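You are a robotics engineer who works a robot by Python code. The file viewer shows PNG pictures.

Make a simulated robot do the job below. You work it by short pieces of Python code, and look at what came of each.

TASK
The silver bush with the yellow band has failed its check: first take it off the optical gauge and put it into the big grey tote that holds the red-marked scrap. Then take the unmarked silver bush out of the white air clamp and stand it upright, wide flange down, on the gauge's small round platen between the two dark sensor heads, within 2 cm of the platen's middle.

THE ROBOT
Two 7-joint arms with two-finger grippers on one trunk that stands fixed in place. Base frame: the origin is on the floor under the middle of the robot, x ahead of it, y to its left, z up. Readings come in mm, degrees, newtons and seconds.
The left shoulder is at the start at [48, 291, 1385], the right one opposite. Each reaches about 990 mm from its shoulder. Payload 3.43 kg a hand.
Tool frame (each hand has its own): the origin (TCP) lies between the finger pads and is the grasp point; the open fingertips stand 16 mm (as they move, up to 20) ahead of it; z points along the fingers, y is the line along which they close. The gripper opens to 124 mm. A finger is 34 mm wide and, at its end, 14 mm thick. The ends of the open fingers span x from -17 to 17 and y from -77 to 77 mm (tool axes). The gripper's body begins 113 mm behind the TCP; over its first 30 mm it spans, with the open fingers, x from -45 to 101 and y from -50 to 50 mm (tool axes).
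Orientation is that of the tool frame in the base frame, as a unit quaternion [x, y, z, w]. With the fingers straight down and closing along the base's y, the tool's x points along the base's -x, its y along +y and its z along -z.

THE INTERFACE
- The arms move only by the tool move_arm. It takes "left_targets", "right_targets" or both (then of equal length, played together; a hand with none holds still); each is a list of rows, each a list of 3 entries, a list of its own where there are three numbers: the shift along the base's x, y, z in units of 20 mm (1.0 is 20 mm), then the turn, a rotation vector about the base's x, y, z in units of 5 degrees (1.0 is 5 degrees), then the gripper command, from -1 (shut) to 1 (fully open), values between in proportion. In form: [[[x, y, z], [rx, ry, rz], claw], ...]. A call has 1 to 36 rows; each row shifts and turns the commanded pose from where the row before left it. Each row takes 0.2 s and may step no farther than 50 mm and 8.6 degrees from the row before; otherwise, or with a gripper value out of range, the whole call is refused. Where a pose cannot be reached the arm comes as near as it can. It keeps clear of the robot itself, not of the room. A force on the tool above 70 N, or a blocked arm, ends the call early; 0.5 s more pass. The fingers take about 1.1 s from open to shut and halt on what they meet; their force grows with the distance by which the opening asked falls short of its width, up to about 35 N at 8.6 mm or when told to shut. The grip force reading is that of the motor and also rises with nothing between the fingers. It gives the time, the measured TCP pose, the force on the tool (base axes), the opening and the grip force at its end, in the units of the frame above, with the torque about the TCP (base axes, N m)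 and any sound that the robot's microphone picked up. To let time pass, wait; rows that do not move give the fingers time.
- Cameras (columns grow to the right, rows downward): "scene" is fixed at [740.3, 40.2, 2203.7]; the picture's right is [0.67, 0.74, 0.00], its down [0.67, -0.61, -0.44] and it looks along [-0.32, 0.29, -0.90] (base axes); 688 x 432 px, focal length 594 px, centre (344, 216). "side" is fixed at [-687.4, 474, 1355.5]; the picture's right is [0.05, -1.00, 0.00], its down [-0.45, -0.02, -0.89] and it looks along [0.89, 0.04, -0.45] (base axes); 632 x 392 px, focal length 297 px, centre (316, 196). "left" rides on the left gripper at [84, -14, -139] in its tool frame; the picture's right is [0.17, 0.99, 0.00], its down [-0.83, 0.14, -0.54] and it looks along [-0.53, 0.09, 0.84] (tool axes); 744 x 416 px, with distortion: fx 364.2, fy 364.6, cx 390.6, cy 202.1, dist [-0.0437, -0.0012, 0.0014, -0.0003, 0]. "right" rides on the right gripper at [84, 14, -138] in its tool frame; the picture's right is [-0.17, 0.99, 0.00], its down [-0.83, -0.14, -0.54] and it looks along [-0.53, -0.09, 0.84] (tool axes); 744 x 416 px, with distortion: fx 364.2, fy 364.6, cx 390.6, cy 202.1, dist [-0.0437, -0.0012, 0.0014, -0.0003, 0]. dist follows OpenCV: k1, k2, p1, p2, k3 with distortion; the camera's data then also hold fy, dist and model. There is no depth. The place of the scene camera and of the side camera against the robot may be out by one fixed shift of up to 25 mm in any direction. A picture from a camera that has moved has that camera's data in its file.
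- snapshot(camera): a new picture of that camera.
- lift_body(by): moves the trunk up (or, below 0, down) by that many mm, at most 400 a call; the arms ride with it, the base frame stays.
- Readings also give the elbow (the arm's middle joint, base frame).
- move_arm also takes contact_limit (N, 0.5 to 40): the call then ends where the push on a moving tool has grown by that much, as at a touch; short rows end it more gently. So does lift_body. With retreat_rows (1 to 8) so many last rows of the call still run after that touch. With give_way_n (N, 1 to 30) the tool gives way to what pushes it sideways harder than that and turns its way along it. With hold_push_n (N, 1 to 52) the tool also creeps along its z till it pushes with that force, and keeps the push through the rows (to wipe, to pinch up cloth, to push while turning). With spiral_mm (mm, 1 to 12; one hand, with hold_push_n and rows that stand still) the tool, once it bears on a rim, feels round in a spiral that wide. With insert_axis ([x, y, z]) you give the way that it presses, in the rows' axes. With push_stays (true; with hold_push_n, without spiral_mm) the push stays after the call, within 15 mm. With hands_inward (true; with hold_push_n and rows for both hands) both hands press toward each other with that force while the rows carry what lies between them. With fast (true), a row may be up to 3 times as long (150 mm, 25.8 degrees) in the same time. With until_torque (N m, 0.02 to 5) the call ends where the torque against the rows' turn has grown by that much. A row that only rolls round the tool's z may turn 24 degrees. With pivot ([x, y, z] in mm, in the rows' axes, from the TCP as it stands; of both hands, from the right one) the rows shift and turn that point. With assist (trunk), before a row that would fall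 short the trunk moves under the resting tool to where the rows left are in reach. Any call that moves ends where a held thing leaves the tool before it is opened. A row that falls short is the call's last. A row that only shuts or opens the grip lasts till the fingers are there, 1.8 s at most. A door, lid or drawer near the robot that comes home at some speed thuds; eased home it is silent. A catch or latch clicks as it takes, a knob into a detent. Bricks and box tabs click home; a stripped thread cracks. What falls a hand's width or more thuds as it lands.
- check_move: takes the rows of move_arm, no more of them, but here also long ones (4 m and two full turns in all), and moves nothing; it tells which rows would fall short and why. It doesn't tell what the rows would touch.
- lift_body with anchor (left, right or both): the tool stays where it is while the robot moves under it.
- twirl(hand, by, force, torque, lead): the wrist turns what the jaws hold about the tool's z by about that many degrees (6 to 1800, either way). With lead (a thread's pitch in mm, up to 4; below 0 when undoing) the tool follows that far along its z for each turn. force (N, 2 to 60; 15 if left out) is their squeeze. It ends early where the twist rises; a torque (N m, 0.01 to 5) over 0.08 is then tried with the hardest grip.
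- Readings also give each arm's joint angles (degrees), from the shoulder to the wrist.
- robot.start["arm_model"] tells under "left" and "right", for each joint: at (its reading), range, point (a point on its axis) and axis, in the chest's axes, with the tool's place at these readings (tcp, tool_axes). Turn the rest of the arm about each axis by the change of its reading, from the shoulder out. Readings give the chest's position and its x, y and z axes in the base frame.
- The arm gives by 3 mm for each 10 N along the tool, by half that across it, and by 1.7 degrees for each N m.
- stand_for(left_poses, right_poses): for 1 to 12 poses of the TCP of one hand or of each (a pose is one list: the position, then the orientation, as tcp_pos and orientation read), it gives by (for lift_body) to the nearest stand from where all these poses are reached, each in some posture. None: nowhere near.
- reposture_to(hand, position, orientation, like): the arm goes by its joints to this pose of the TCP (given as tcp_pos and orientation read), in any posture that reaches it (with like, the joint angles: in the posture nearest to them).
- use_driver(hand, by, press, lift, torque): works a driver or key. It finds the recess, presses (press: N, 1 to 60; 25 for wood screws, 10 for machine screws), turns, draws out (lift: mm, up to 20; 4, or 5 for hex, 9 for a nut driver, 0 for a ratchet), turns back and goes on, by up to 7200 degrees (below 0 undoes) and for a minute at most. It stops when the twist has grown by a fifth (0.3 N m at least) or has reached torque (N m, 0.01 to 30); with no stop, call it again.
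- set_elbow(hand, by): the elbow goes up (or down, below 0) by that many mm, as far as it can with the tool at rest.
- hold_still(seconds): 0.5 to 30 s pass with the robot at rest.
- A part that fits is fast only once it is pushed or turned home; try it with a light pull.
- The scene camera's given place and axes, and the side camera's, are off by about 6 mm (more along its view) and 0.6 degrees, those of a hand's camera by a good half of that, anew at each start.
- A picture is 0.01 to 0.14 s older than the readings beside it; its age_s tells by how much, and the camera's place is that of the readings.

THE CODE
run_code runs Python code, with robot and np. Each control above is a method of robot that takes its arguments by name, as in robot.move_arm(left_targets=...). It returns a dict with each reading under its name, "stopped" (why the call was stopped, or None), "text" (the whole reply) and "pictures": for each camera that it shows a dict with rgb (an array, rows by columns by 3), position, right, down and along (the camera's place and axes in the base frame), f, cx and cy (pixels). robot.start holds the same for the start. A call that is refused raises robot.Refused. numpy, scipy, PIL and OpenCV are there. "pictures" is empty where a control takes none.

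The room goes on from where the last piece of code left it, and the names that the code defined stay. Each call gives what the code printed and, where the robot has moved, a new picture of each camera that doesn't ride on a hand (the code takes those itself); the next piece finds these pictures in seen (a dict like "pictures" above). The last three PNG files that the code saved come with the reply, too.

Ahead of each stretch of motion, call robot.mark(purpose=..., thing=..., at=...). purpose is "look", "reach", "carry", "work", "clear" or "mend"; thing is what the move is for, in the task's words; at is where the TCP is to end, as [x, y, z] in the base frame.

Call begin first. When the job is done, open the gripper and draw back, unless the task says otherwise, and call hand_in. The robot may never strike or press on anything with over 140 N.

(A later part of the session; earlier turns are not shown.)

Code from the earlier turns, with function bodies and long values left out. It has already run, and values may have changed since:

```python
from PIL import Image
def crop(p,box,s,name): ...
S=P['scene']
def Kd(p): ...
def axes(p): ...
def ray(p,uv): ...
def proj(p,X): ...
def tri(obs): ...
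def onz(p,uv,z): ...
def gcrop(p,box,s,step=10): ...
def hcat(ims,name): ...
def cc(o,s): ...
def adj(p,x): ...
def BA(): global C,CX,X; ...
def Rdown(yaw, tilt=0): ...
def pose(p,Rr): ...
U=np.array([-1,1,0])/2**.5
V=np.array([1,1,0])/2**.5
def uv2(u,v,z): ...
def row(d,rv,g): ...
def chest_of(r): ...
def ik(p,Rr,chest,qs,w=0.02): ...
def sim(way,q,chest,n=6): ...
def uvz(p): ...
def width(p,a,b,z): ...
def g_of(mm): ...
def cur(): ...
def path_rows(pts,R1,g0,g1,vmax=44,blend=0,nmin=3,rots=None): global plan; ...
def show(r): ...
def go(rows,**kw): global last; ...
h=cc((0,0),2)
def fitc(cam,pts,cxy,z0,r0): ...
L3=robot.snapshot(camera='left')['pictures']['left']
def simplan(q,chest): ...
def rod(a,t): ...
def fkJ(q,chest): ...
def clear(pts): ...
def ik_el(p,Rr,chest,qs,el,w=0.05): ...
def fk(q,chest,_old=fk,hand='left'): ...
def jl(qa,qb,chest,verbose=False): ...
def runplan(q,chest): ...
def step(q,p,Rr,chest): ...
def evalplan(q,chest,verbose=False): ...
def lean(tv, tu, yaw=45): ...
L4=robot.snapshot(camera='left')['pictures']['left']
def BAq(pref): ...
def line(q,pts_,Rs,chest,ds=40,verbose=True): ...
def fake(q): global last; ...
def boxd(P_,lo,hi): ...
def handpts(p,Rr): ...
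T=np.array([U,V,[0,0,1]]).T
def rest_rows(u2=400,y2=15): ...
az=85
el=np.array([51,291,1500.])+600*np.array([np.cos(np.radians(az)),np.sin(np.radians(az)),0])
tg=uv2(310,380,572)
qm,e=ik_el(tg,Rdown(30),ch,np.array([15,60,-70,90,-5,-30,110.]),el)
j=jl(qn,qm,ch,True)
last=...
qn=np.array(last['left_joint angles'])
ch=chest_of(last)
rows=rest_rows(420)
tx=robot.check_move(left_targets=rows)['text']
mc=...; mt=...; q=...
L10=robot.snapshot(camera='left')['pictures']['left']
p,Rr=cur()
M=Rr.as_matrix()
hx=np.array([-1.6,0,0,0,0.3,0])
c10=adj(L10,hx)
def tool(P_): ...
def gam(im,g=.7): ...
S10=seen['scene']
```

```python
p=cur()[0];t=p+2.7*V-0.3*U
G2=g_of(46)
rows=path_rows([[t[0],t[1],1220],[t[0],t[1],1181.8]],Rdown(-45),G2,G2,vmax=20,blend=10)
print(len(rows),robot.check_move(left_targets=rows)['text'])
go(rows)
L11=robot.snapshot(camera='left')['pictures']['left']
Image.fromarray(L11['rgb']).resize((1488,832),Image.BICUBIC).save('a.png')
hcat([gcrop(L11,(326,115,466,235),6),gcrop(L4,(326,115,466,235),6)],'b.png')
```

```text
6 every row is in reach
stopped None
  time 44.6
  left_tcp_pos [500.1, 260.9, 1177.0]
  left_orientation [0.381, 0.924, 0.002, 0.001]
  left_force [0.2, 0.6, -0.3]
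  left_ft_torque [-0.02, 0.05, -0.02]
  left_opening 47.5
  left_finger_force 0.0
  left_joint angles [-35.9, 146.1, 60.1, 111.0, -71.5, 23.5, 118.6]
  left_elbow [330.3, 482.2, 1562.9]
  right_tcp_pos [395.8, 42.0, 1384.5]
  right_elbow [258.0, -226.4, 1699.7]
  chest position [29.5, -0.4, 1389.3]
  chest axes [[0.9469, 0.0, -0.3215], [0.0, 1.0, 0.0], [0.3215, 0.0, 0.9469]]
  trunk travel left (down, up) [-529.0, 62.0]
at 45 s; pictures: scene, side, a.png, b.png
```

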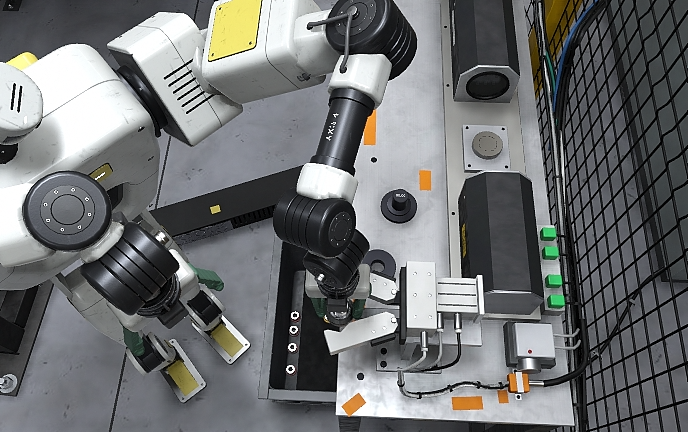

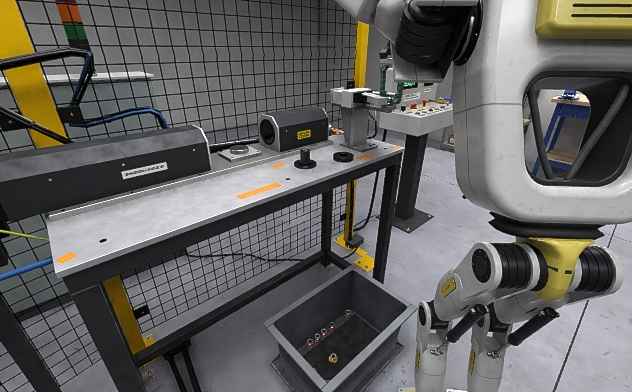

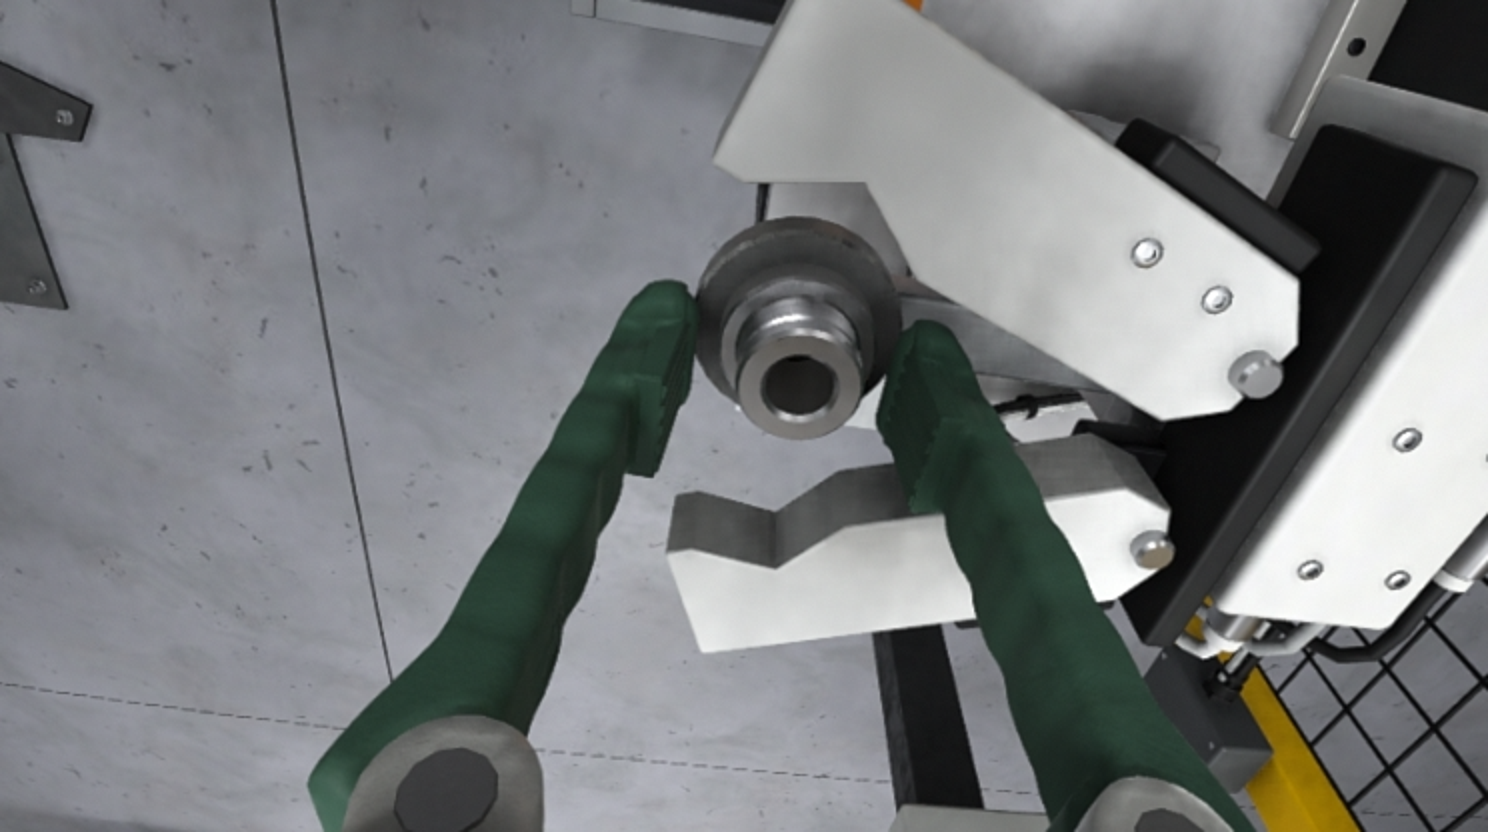

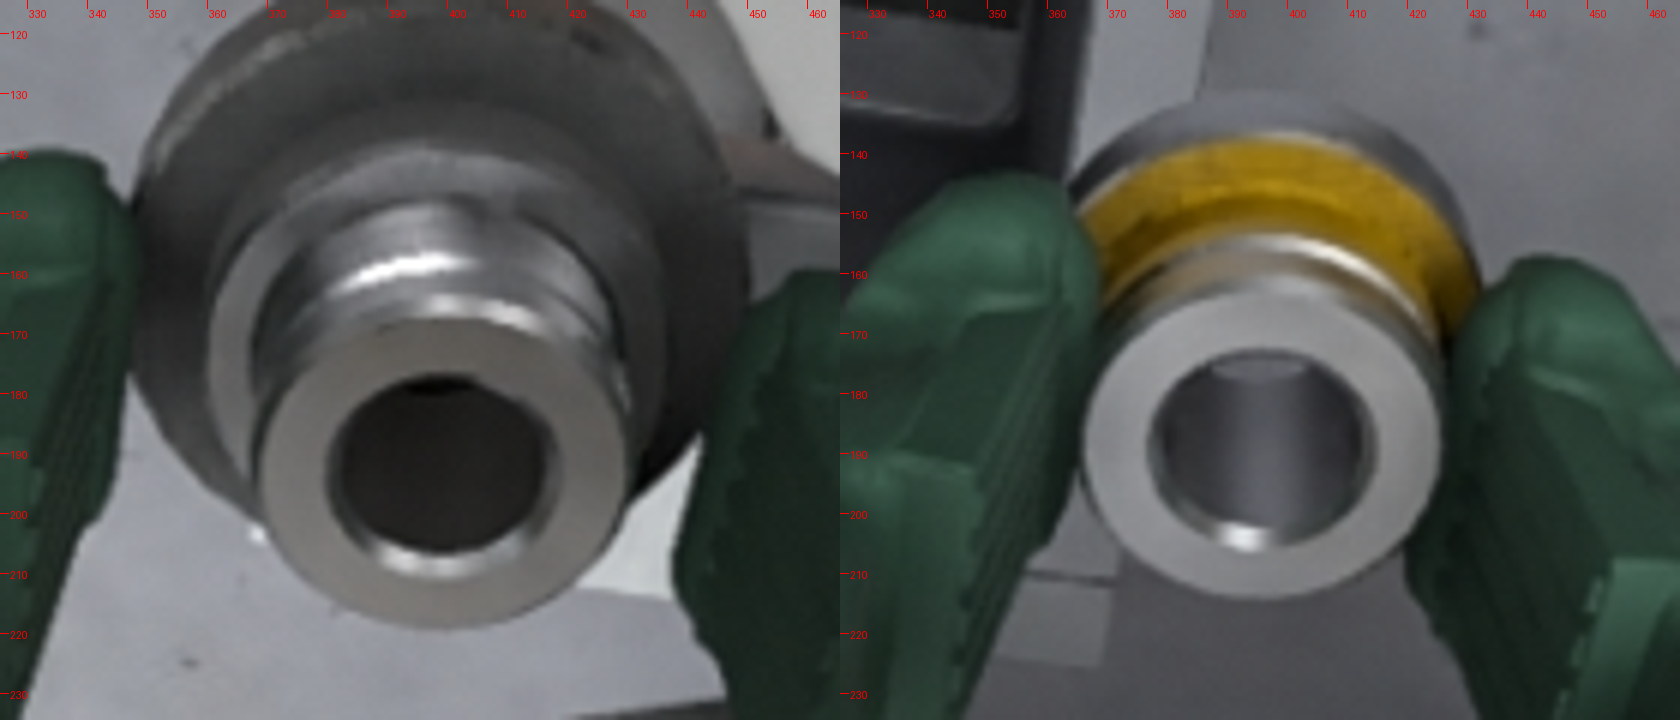

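```python
go([row(np.array([0,0,4.0])+1.0*V,(0,0,0),G2)])
L12=robot.snapshot(camera='left')['pictures']['left']
hcat([gcrop(L12,(326,115,466,235),6),gcrop(L4,(326,115,466,235),6)],'b.png')
```

```text
stopped None
  time 45.3
  left_tcp_pos [500.8, 261.1, 1181.1]
  left_orientation [0.38, 0.925, 0.001, 0.001]
  left_force [-0.1, 1.3, 0.4]
  left_ft_torque [-0.02, 0.0, 0.03]
  left_opening 47.5
  left_finger_force 0.0
  left_joint angles [-35.5, 146.2, 60.1, 110.6, -71.7, 24.1, 118.2]
  left_elbow [328.7, 480.9, 1565.6]
  right_tcp_pos [395.6, 42.0, 1384.4]
  right_elbow [258.0, -226.4, 1699.7]
  chest position [29.4, -0.4, 1389.3]
  chest axes [[0.947, 0.0, -0.3213], [0.0, 1.0, 0.0], [0.3213, 0.0, 0.947]]
  trunk travel left (down, up) [-529.0, 62.0]
at 45 s; pictures: scene, side, b.png
```

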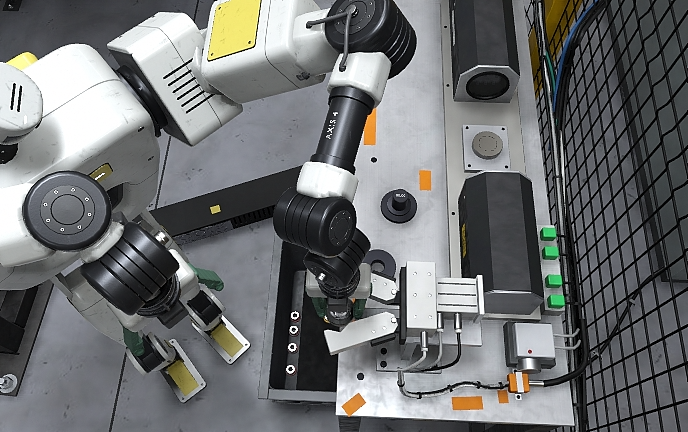

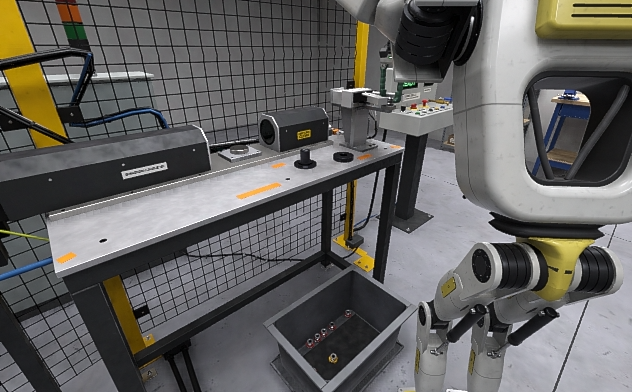

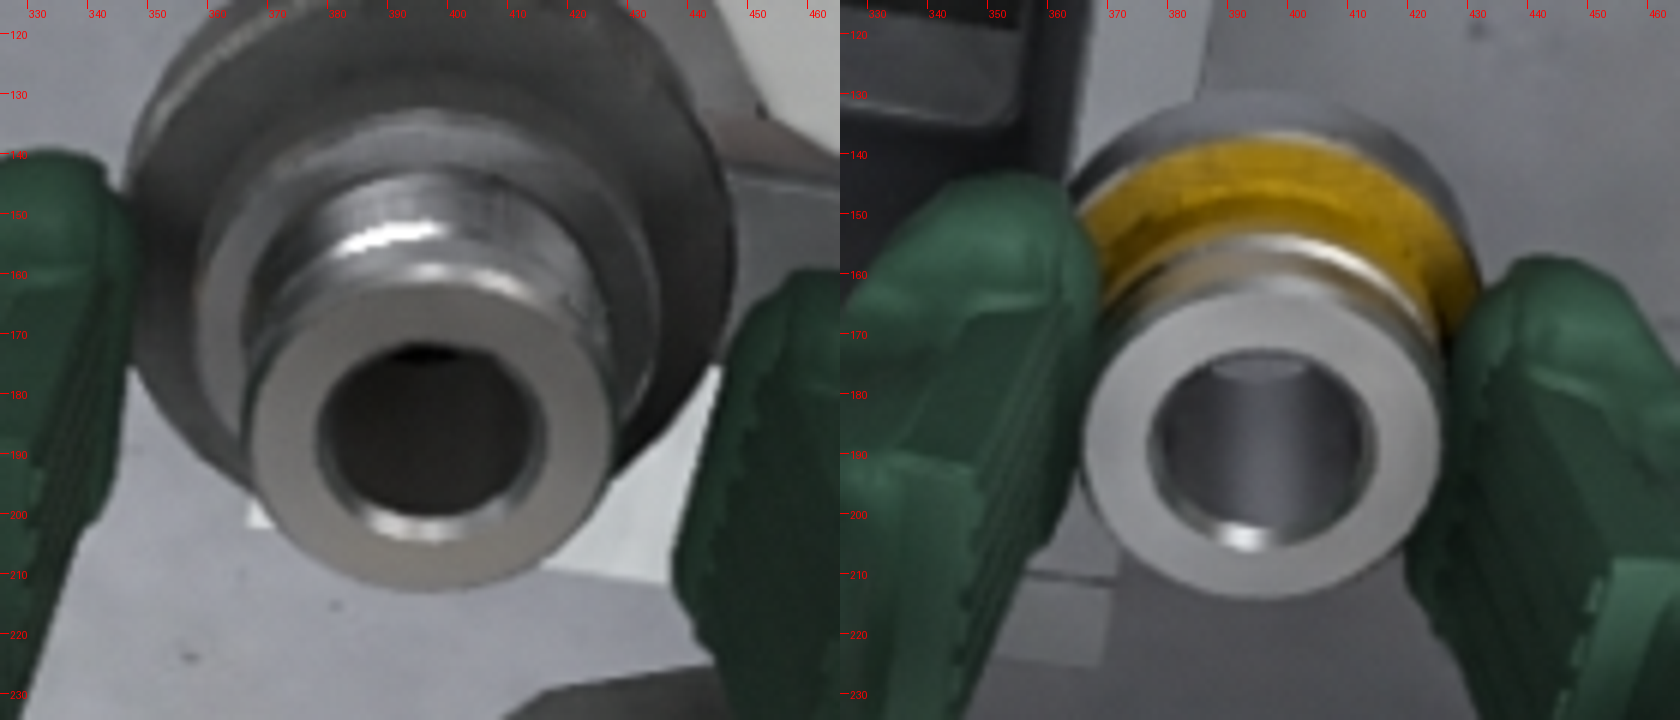

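```python
go([row((0,0,0),(0,0,0),-1)])
L13=robot.snapshot(camera='left')['pictures']['left']
hcat([gcrop(L13,(326,115,466,235),6),gcrop(L4,(326,115,466,235),6)],'b.png')
p=cur()[0];qn=np.array(last['left_joint angles']);ch=chest_of(last)
gp=np.array([400.8,830,1062.])
for yaw in (-45,0,20,45):
    way=[p+[0,0,80],uv2(-10,625,1255),gp+[0,0,105]-20*V,gp]
    rows=path_rows(way,None,-1,-1,vmax=42,blend=[35,80,75],rots=[Rdown(-45),Rdown(-45+(yaw+45)*.3),Rdown(yaw),Rdown(yaw)])
    print(yaw,len(rows),*evalplan(qn,ch),robot.check_move(left_targets=rows)['text'])
print([uvz(a).tolist() for a,b in plan])
```

```text
stopped None
  time 46.0
  left_tcp_pos [500.9, 261.2, 1181.1]
  left_orientation [0.38, 0.925, 0.001, 0.001]
  left_force [-1.3, 0.2, -0.6]
  left_ft_torque [0.01, 0.03, 0.01]
  left_opening 30.2
  left_finger_force 35.1
  left_joint angles [-35.5, 146.2, 60.1, 110.6, -71.7, 24.1, 118.2]
  left_elbow [328.7, 480.9, 1565.6]
  right_tcp_pos [395.7, 42.0, 1384.4]
  right_elbow [258.0, -226.4, 1699.7]
  chest position [29.5, -0.3, 1389.3]
  chest axes [[0.9469, 0.0, -0.3214], [0.0, 1.0, 0.0], [0.3214, 0.0, 0.9469]]
  trunk travel left (down, up) [-529.0, 62.0]
-45 20 [-31. 114.  12.  57. -62.  34.  33.] [ 317.9  588.3 1461.6] 0 239 0.7 8 179 every row is in reach
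0 20 [-32. 113.  13.  56. -63.  34.  78.] [ 318.6  588.4 1459.8] 0 239 0.7 8 158 every row is in reach
20 20 [-32. 113.  13.  56. -63.  33.  97.] [ 318.9  588.4 1459.1] 0 239 0.7 8 154 every row is in reach
45 23 [-32. 113.  14.  56. -64.  33. 122.] [ 319.2  588.5 1458.3] 0 237 0.5 7 152 every row is in reach
[[-169.5, 538.9, 1190.2], [-169.5, 538.9, 1215.0], [-164.8, 541.4, 1247.9], [-137.4, 556.2, 1259.9], [-106.5, 572.9, 1258.7], [-75.7, 589.5, 1257.5], [-45.2, 606.7, 1255.3], [-15.3, 624.7, 1251.7], [13.9, 643.4, 1246.7], [42.4, 662.7, 1240.2], [70.2, 682.6, 1232.5], [98.0, 702.6, 1224.7], [125.7, 722.5, 1216.9], [153.5, 742.5, 1209.1], [181.2, 762.4, 1201.3], [209.0, 782.4, 1193.5], [236.8, 802.3, 1185.7], [263.7, 822.2, 1175.6], [286.0, 840.7, 1156.3], [299.4, 855.1, 1127.6], [303.4, 863.9, 1095.3], [303.5, 868.6, 1070.9], [303.5, 870.3, 1062.0]]
at 46 s; pictures: scene, side, b.png
```

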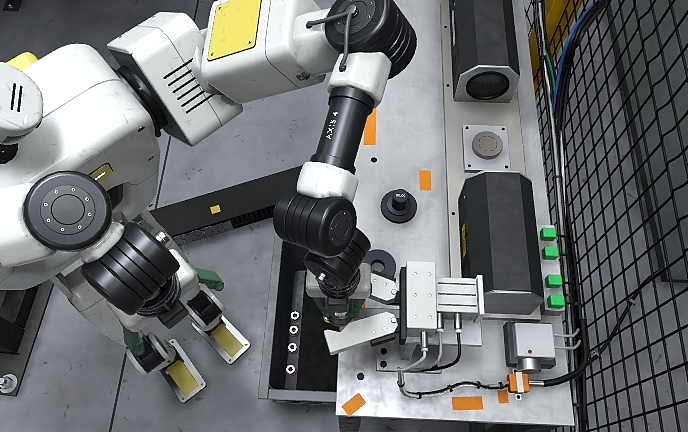

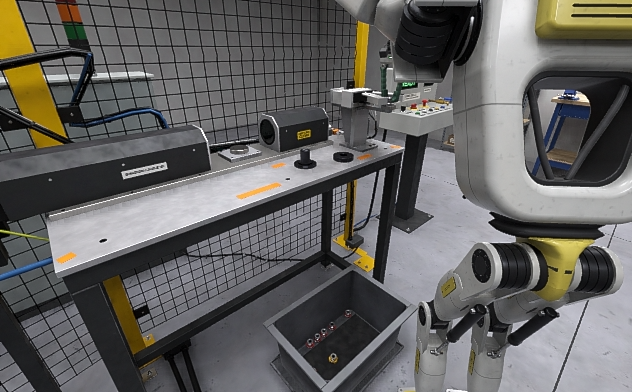

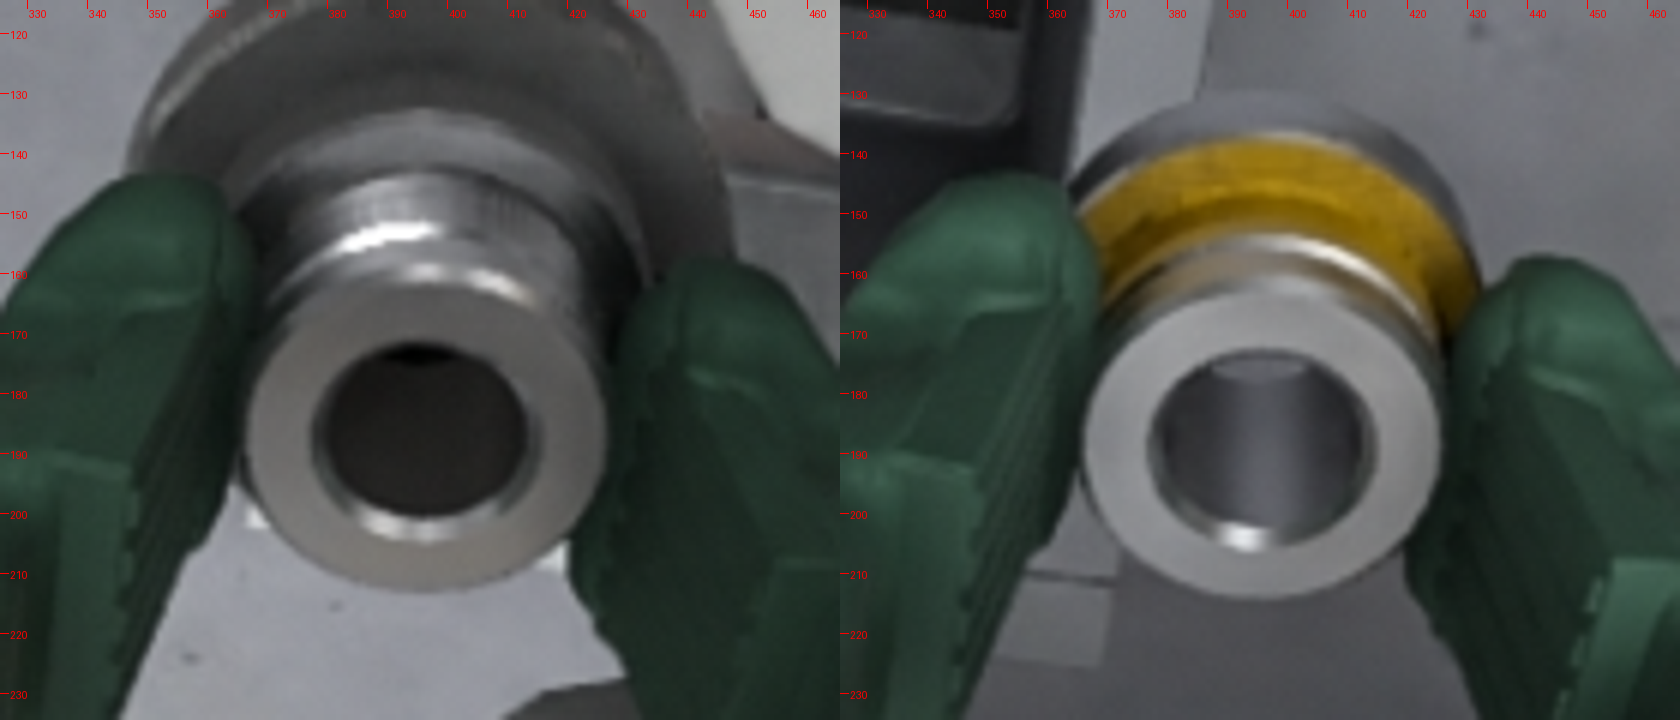

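```python
robot.mark(purpose='carry',thing='unmarked silver bush',at=[401,830,1032])
gp=np.array([401.0,830,1052.])
way=[p+[0,0,82],uv2(-10,620,1257),gp+[0,0,115]-20*V,gp]
rows=path_rows(way,None,-1,-1,vmax=42,blend=[32,80,75],rots=[Rdown(-45),Rdown(-18),Rdown(42),Rdown(45)])
tx=robot.check_move(left_targets=rows)['text'];print(len(rows),tx);assert 'every' in tx
go(rows)
L14=robot.snapshot(camera='left')['pictures']['left']
Image.fromarray(L14['rgb']).resize((1488,832),Image.BICUBIC).save('a.png')
```

```text
22 every row is in reach
stopped None
  time 50.9
  left_tcp_pos [400.7, 827.9, 1056.1]
  left_orientation [-0.382, 0.924, -0.002, 0.0]
  left_force [-0.5, -0.1, -1.6]
  left_ft_torque [0.03, 0.0, -0.02]
  left_opening 30.2
  left_finger_force 34.8
  left_joint angles [-28.1, 116.1, 1.8, 60.4, -53.6, 38.0, 130.0]
  left_elbow [194.0, 637.7, 1474.2]
  right_tcp_pos [395.4, 42.3, 1384.6]
  right_elbow [256.8, -225.5, 1702.6]
  chest position [29.4, -0.1, 1388.9]
  chest axes [[0.9467, -0.0001, -0.3222], [0.0, 1.0, -0.0002], [0.3222, 0.0002, 0.9467]]
  trunk travel left (down, up) [-529.0, 62.0]
at 51 s; pictures: scene, side, a.png
```

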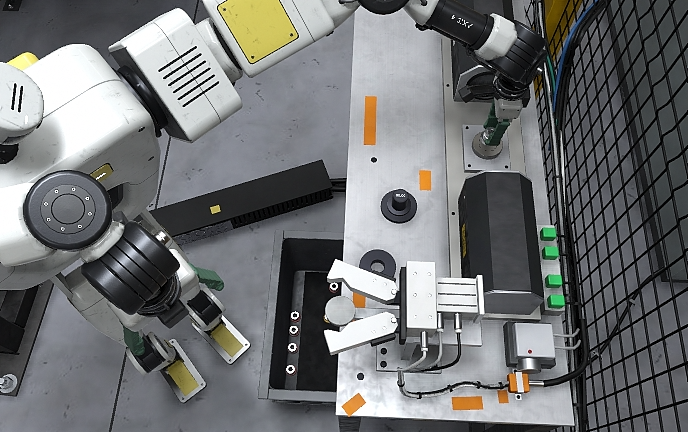

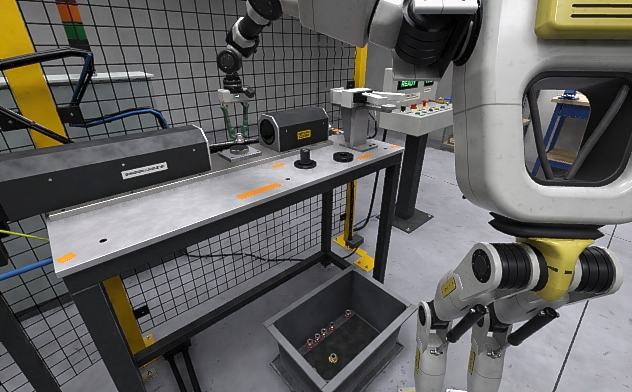

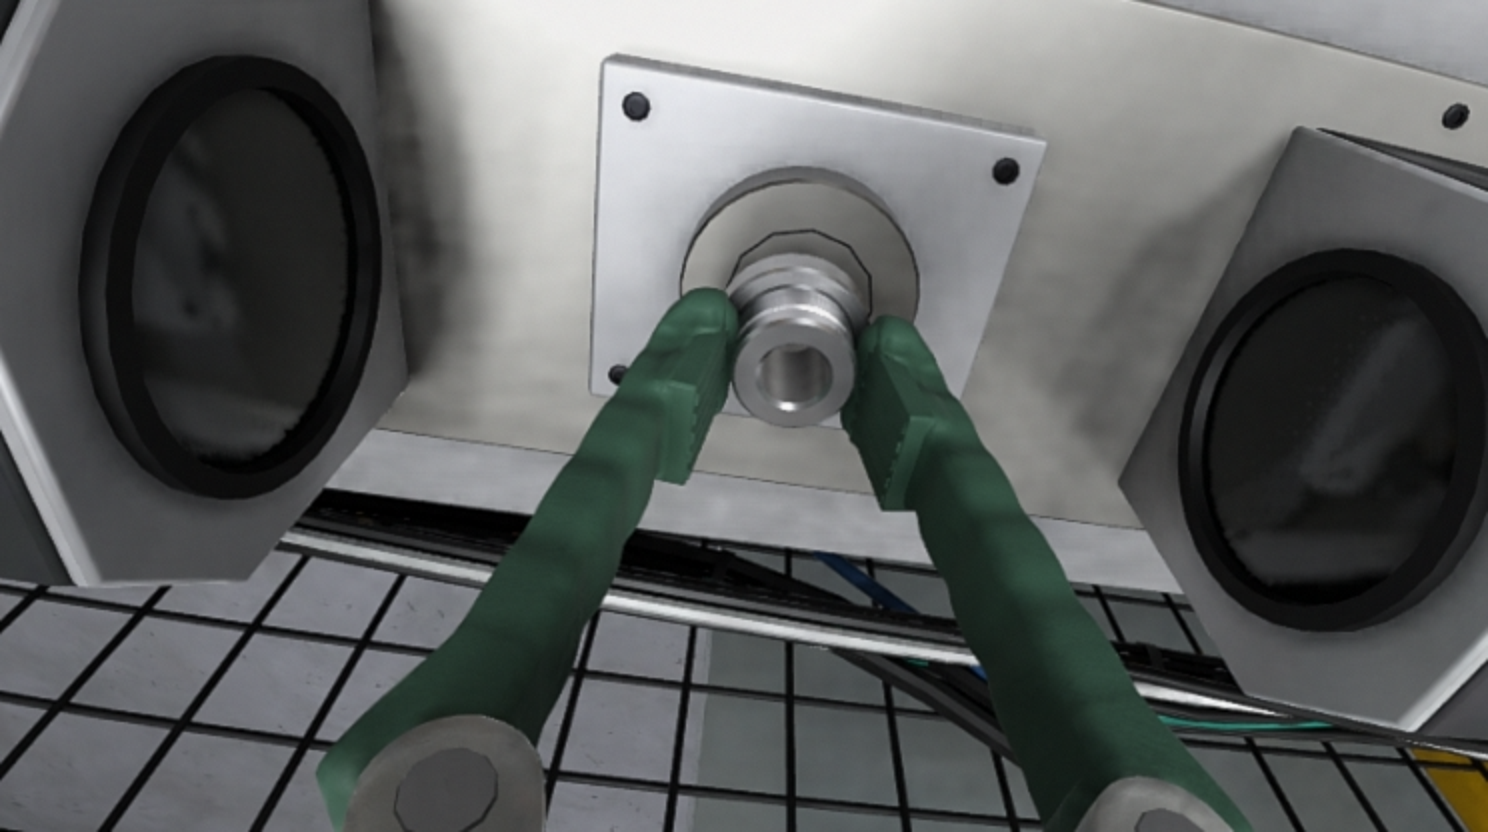

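```python
rows=[row((-0.15,0.8,-4.5),(0,0,0),-1)]*4+[row((0,0,-1.6),(0,0,0),-1)]*8
go(rows,contact_limit=4)
L15=robot.snapshot(camera='left')['pictures']['left'];D15=robot.snapshot(camera='side')['pictures']['side']
hcat([gcrop(L15,(290,40,530,240),3),gcrop(L3,(290,40,530,240),3)],'a.png')
gcrop(D15,(210,115,265,170),12).save('b.png')
```

```text
stopped stopped in row 10 (left hand): the force on the tool changed by as much as was asked; the commanded pose now lies on the row's line, as far along as the tool got
  time 53.4
  left_tcp_pos [401.4, 834.2, 1031.2]
  left_orientation [-0.382, 0.924, 0.0, 0.003]
  left_force [0.0, 0.6, 0.7]
  left_ft_torque [0.02, 0.01, 0.01]
  left_opening 30.2
  left_finger_force 35.3
  left_joint angles [-33.3, 115.5, 4.0, 58.8, -50.1, 37.8, 131.2]
  left_elbow [202.9, 640.0, 1460.7]
  right_tcp_pos [395.6, 41.9, 1384.4]
  right_elbow [258.0, -223.5, 1698.0]
  chest position [29.6, -0.4, 1388.8]
  chest axes [[0.9466, 0.0, -0.3225], [0.0, 1.0, 0.0], [0.3225, 0.0, 0.9466]]
  trunk travel left (down, up) [-529.0, 62.0]
at 53 s; pictures: scene, side, a.png, b.png
```

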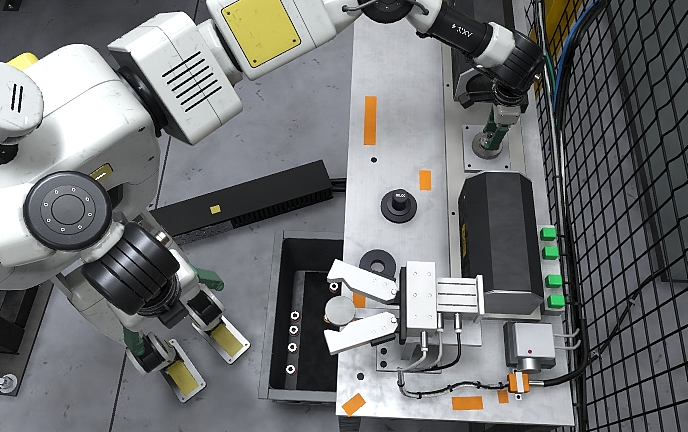

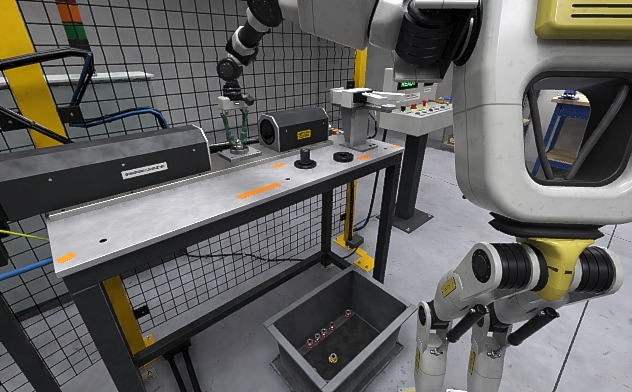

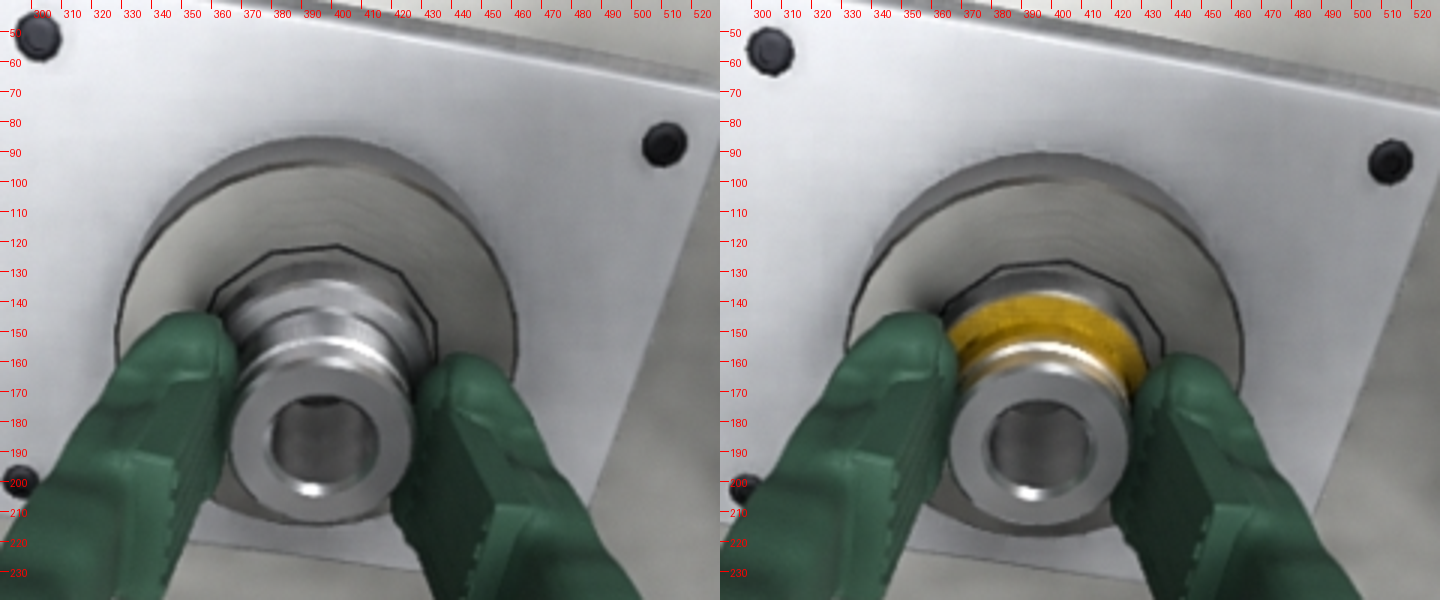

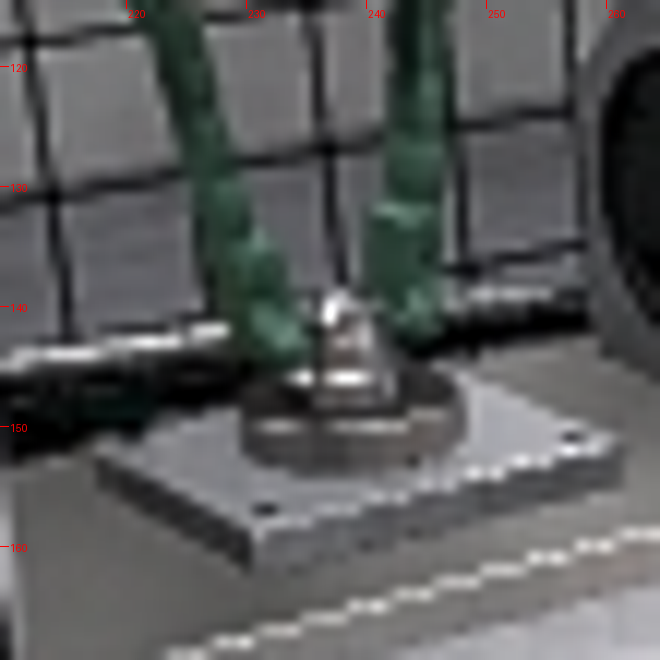

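```python
p=cur()[0];end=p+[0,0,185]-90*V
robot.mark(purpose='clear',thing='unmarked silver bush',at=[float(a) for a in end.round()])
rows=[row((0,0,0),(0,0,0),g_of(62))]+path_rows([p+[0,0,90],end],Rdown(45),g_of(62),1,vmax=40,blend=50)
tx=robot.check_move(left_targets=rows)['text'];assert 'every' in tx
go(rows)
L16=robot.snapshot(camera='left')['pictures']['left'];D16=robot.snapshot(camera='side')['pictures']['side'];S16=robot.snapshot(camera='scene')['pictures']['scene']
Image.fromarray(L16['rgb']).resize((1488,832),Image.BICUBIC).save('a.png')
hcat([gcrop(S16,(455,115,520,180),8),gcrop(D16,(215,125,265,170),10),gcrop(D16,(280,290,390,392),5)],'b.png')
hcat([gcrop(S,(260,90,580,420),2,40),gcrop(S16,(260,90,580,420),2,40)],'c.png')
```

```text
stopped None
  time 56.3
  left_tcp_pos [337.0, 770.5, 1214.7]
  left_orientation [-0.383, 0.924, 0.001, -0.001]
  left_force [-1.5, 0.1, 0.2]
  left_ft_torque [-0.01, 0.01, 0.04]
  left_opening 123.8
  left_finger_force 0.1
  left_joint angles [15.0, 124.3, -21.1, 83.6, -68.7, 36.8, 130.2]
  left_elbow [93.9, 613.0, 1585.7]
  right_tcp_pos [395.8, 42.4, 1384.2]
  right_elbow [258.0, -223.5, 1698.0]
  chest position [30.1, -0.1, 1388.3]
  chest axes [[0.9464, 0.0, -0.323], [-0.0001, 1.0, -0.0003], [0.323, 0.0003, 0.9464]]
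  trunk travel left (down, up) [-529.0, 62.0]
at 56 s; pictures: scene, side, a.png, b.png, c.png
```

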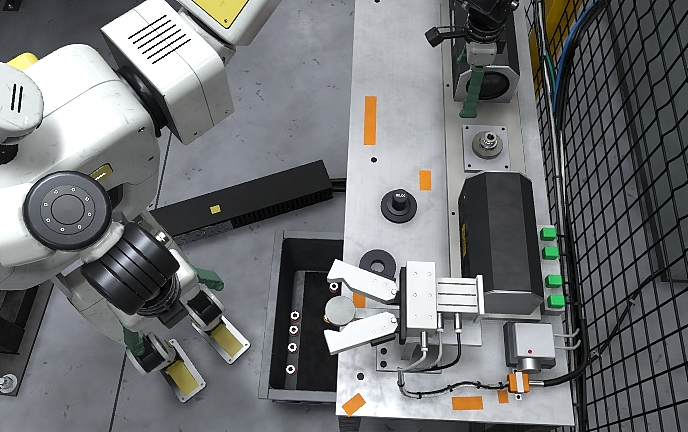

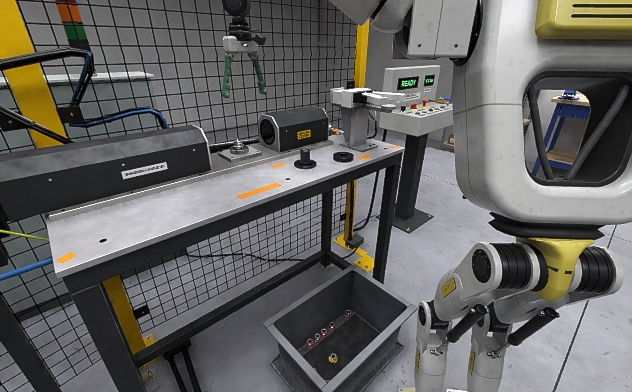

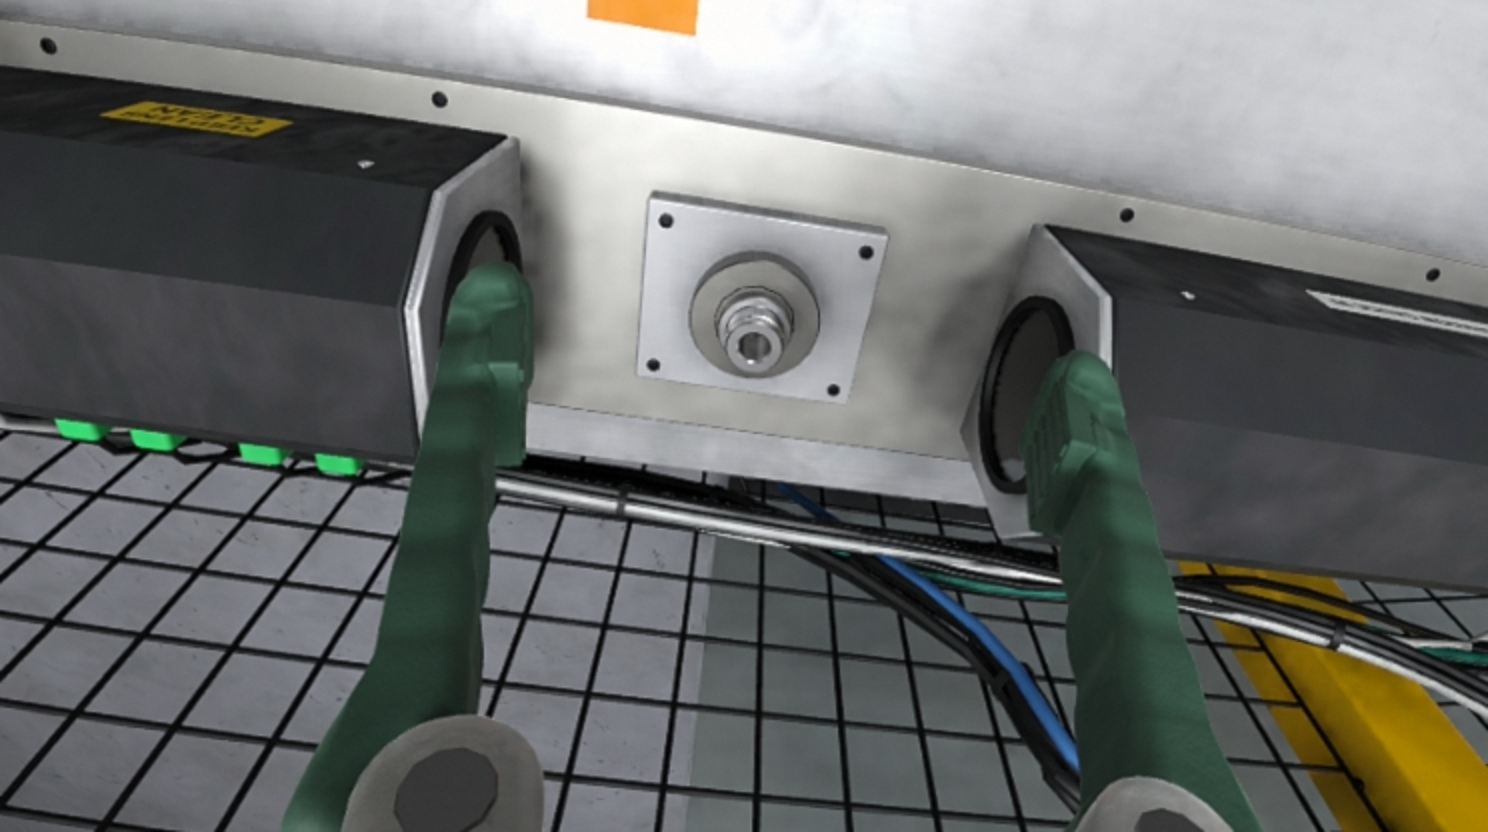

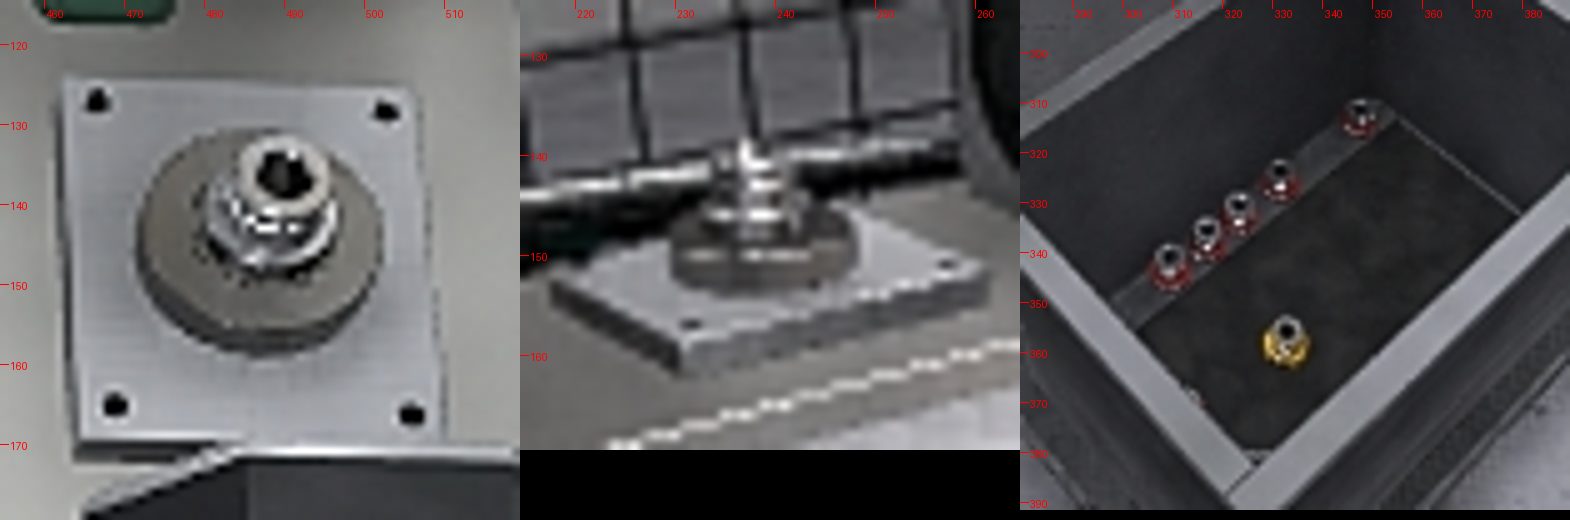

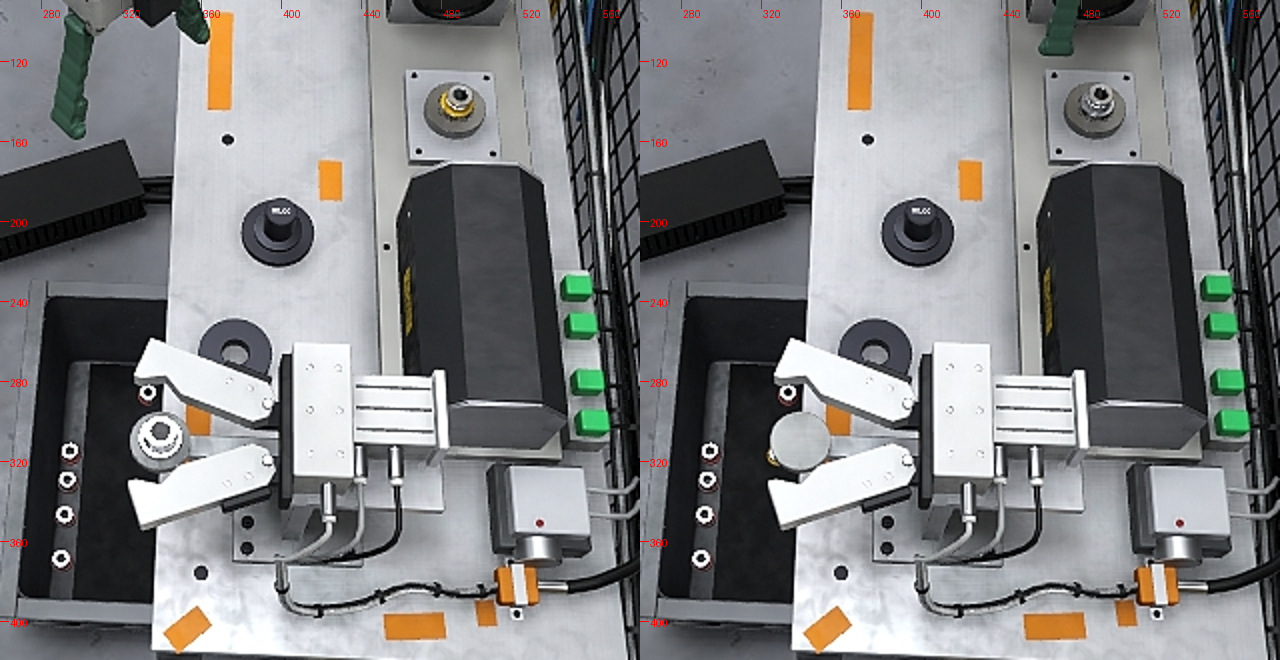

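Request:
hand_in()

```text
Handed in.
```

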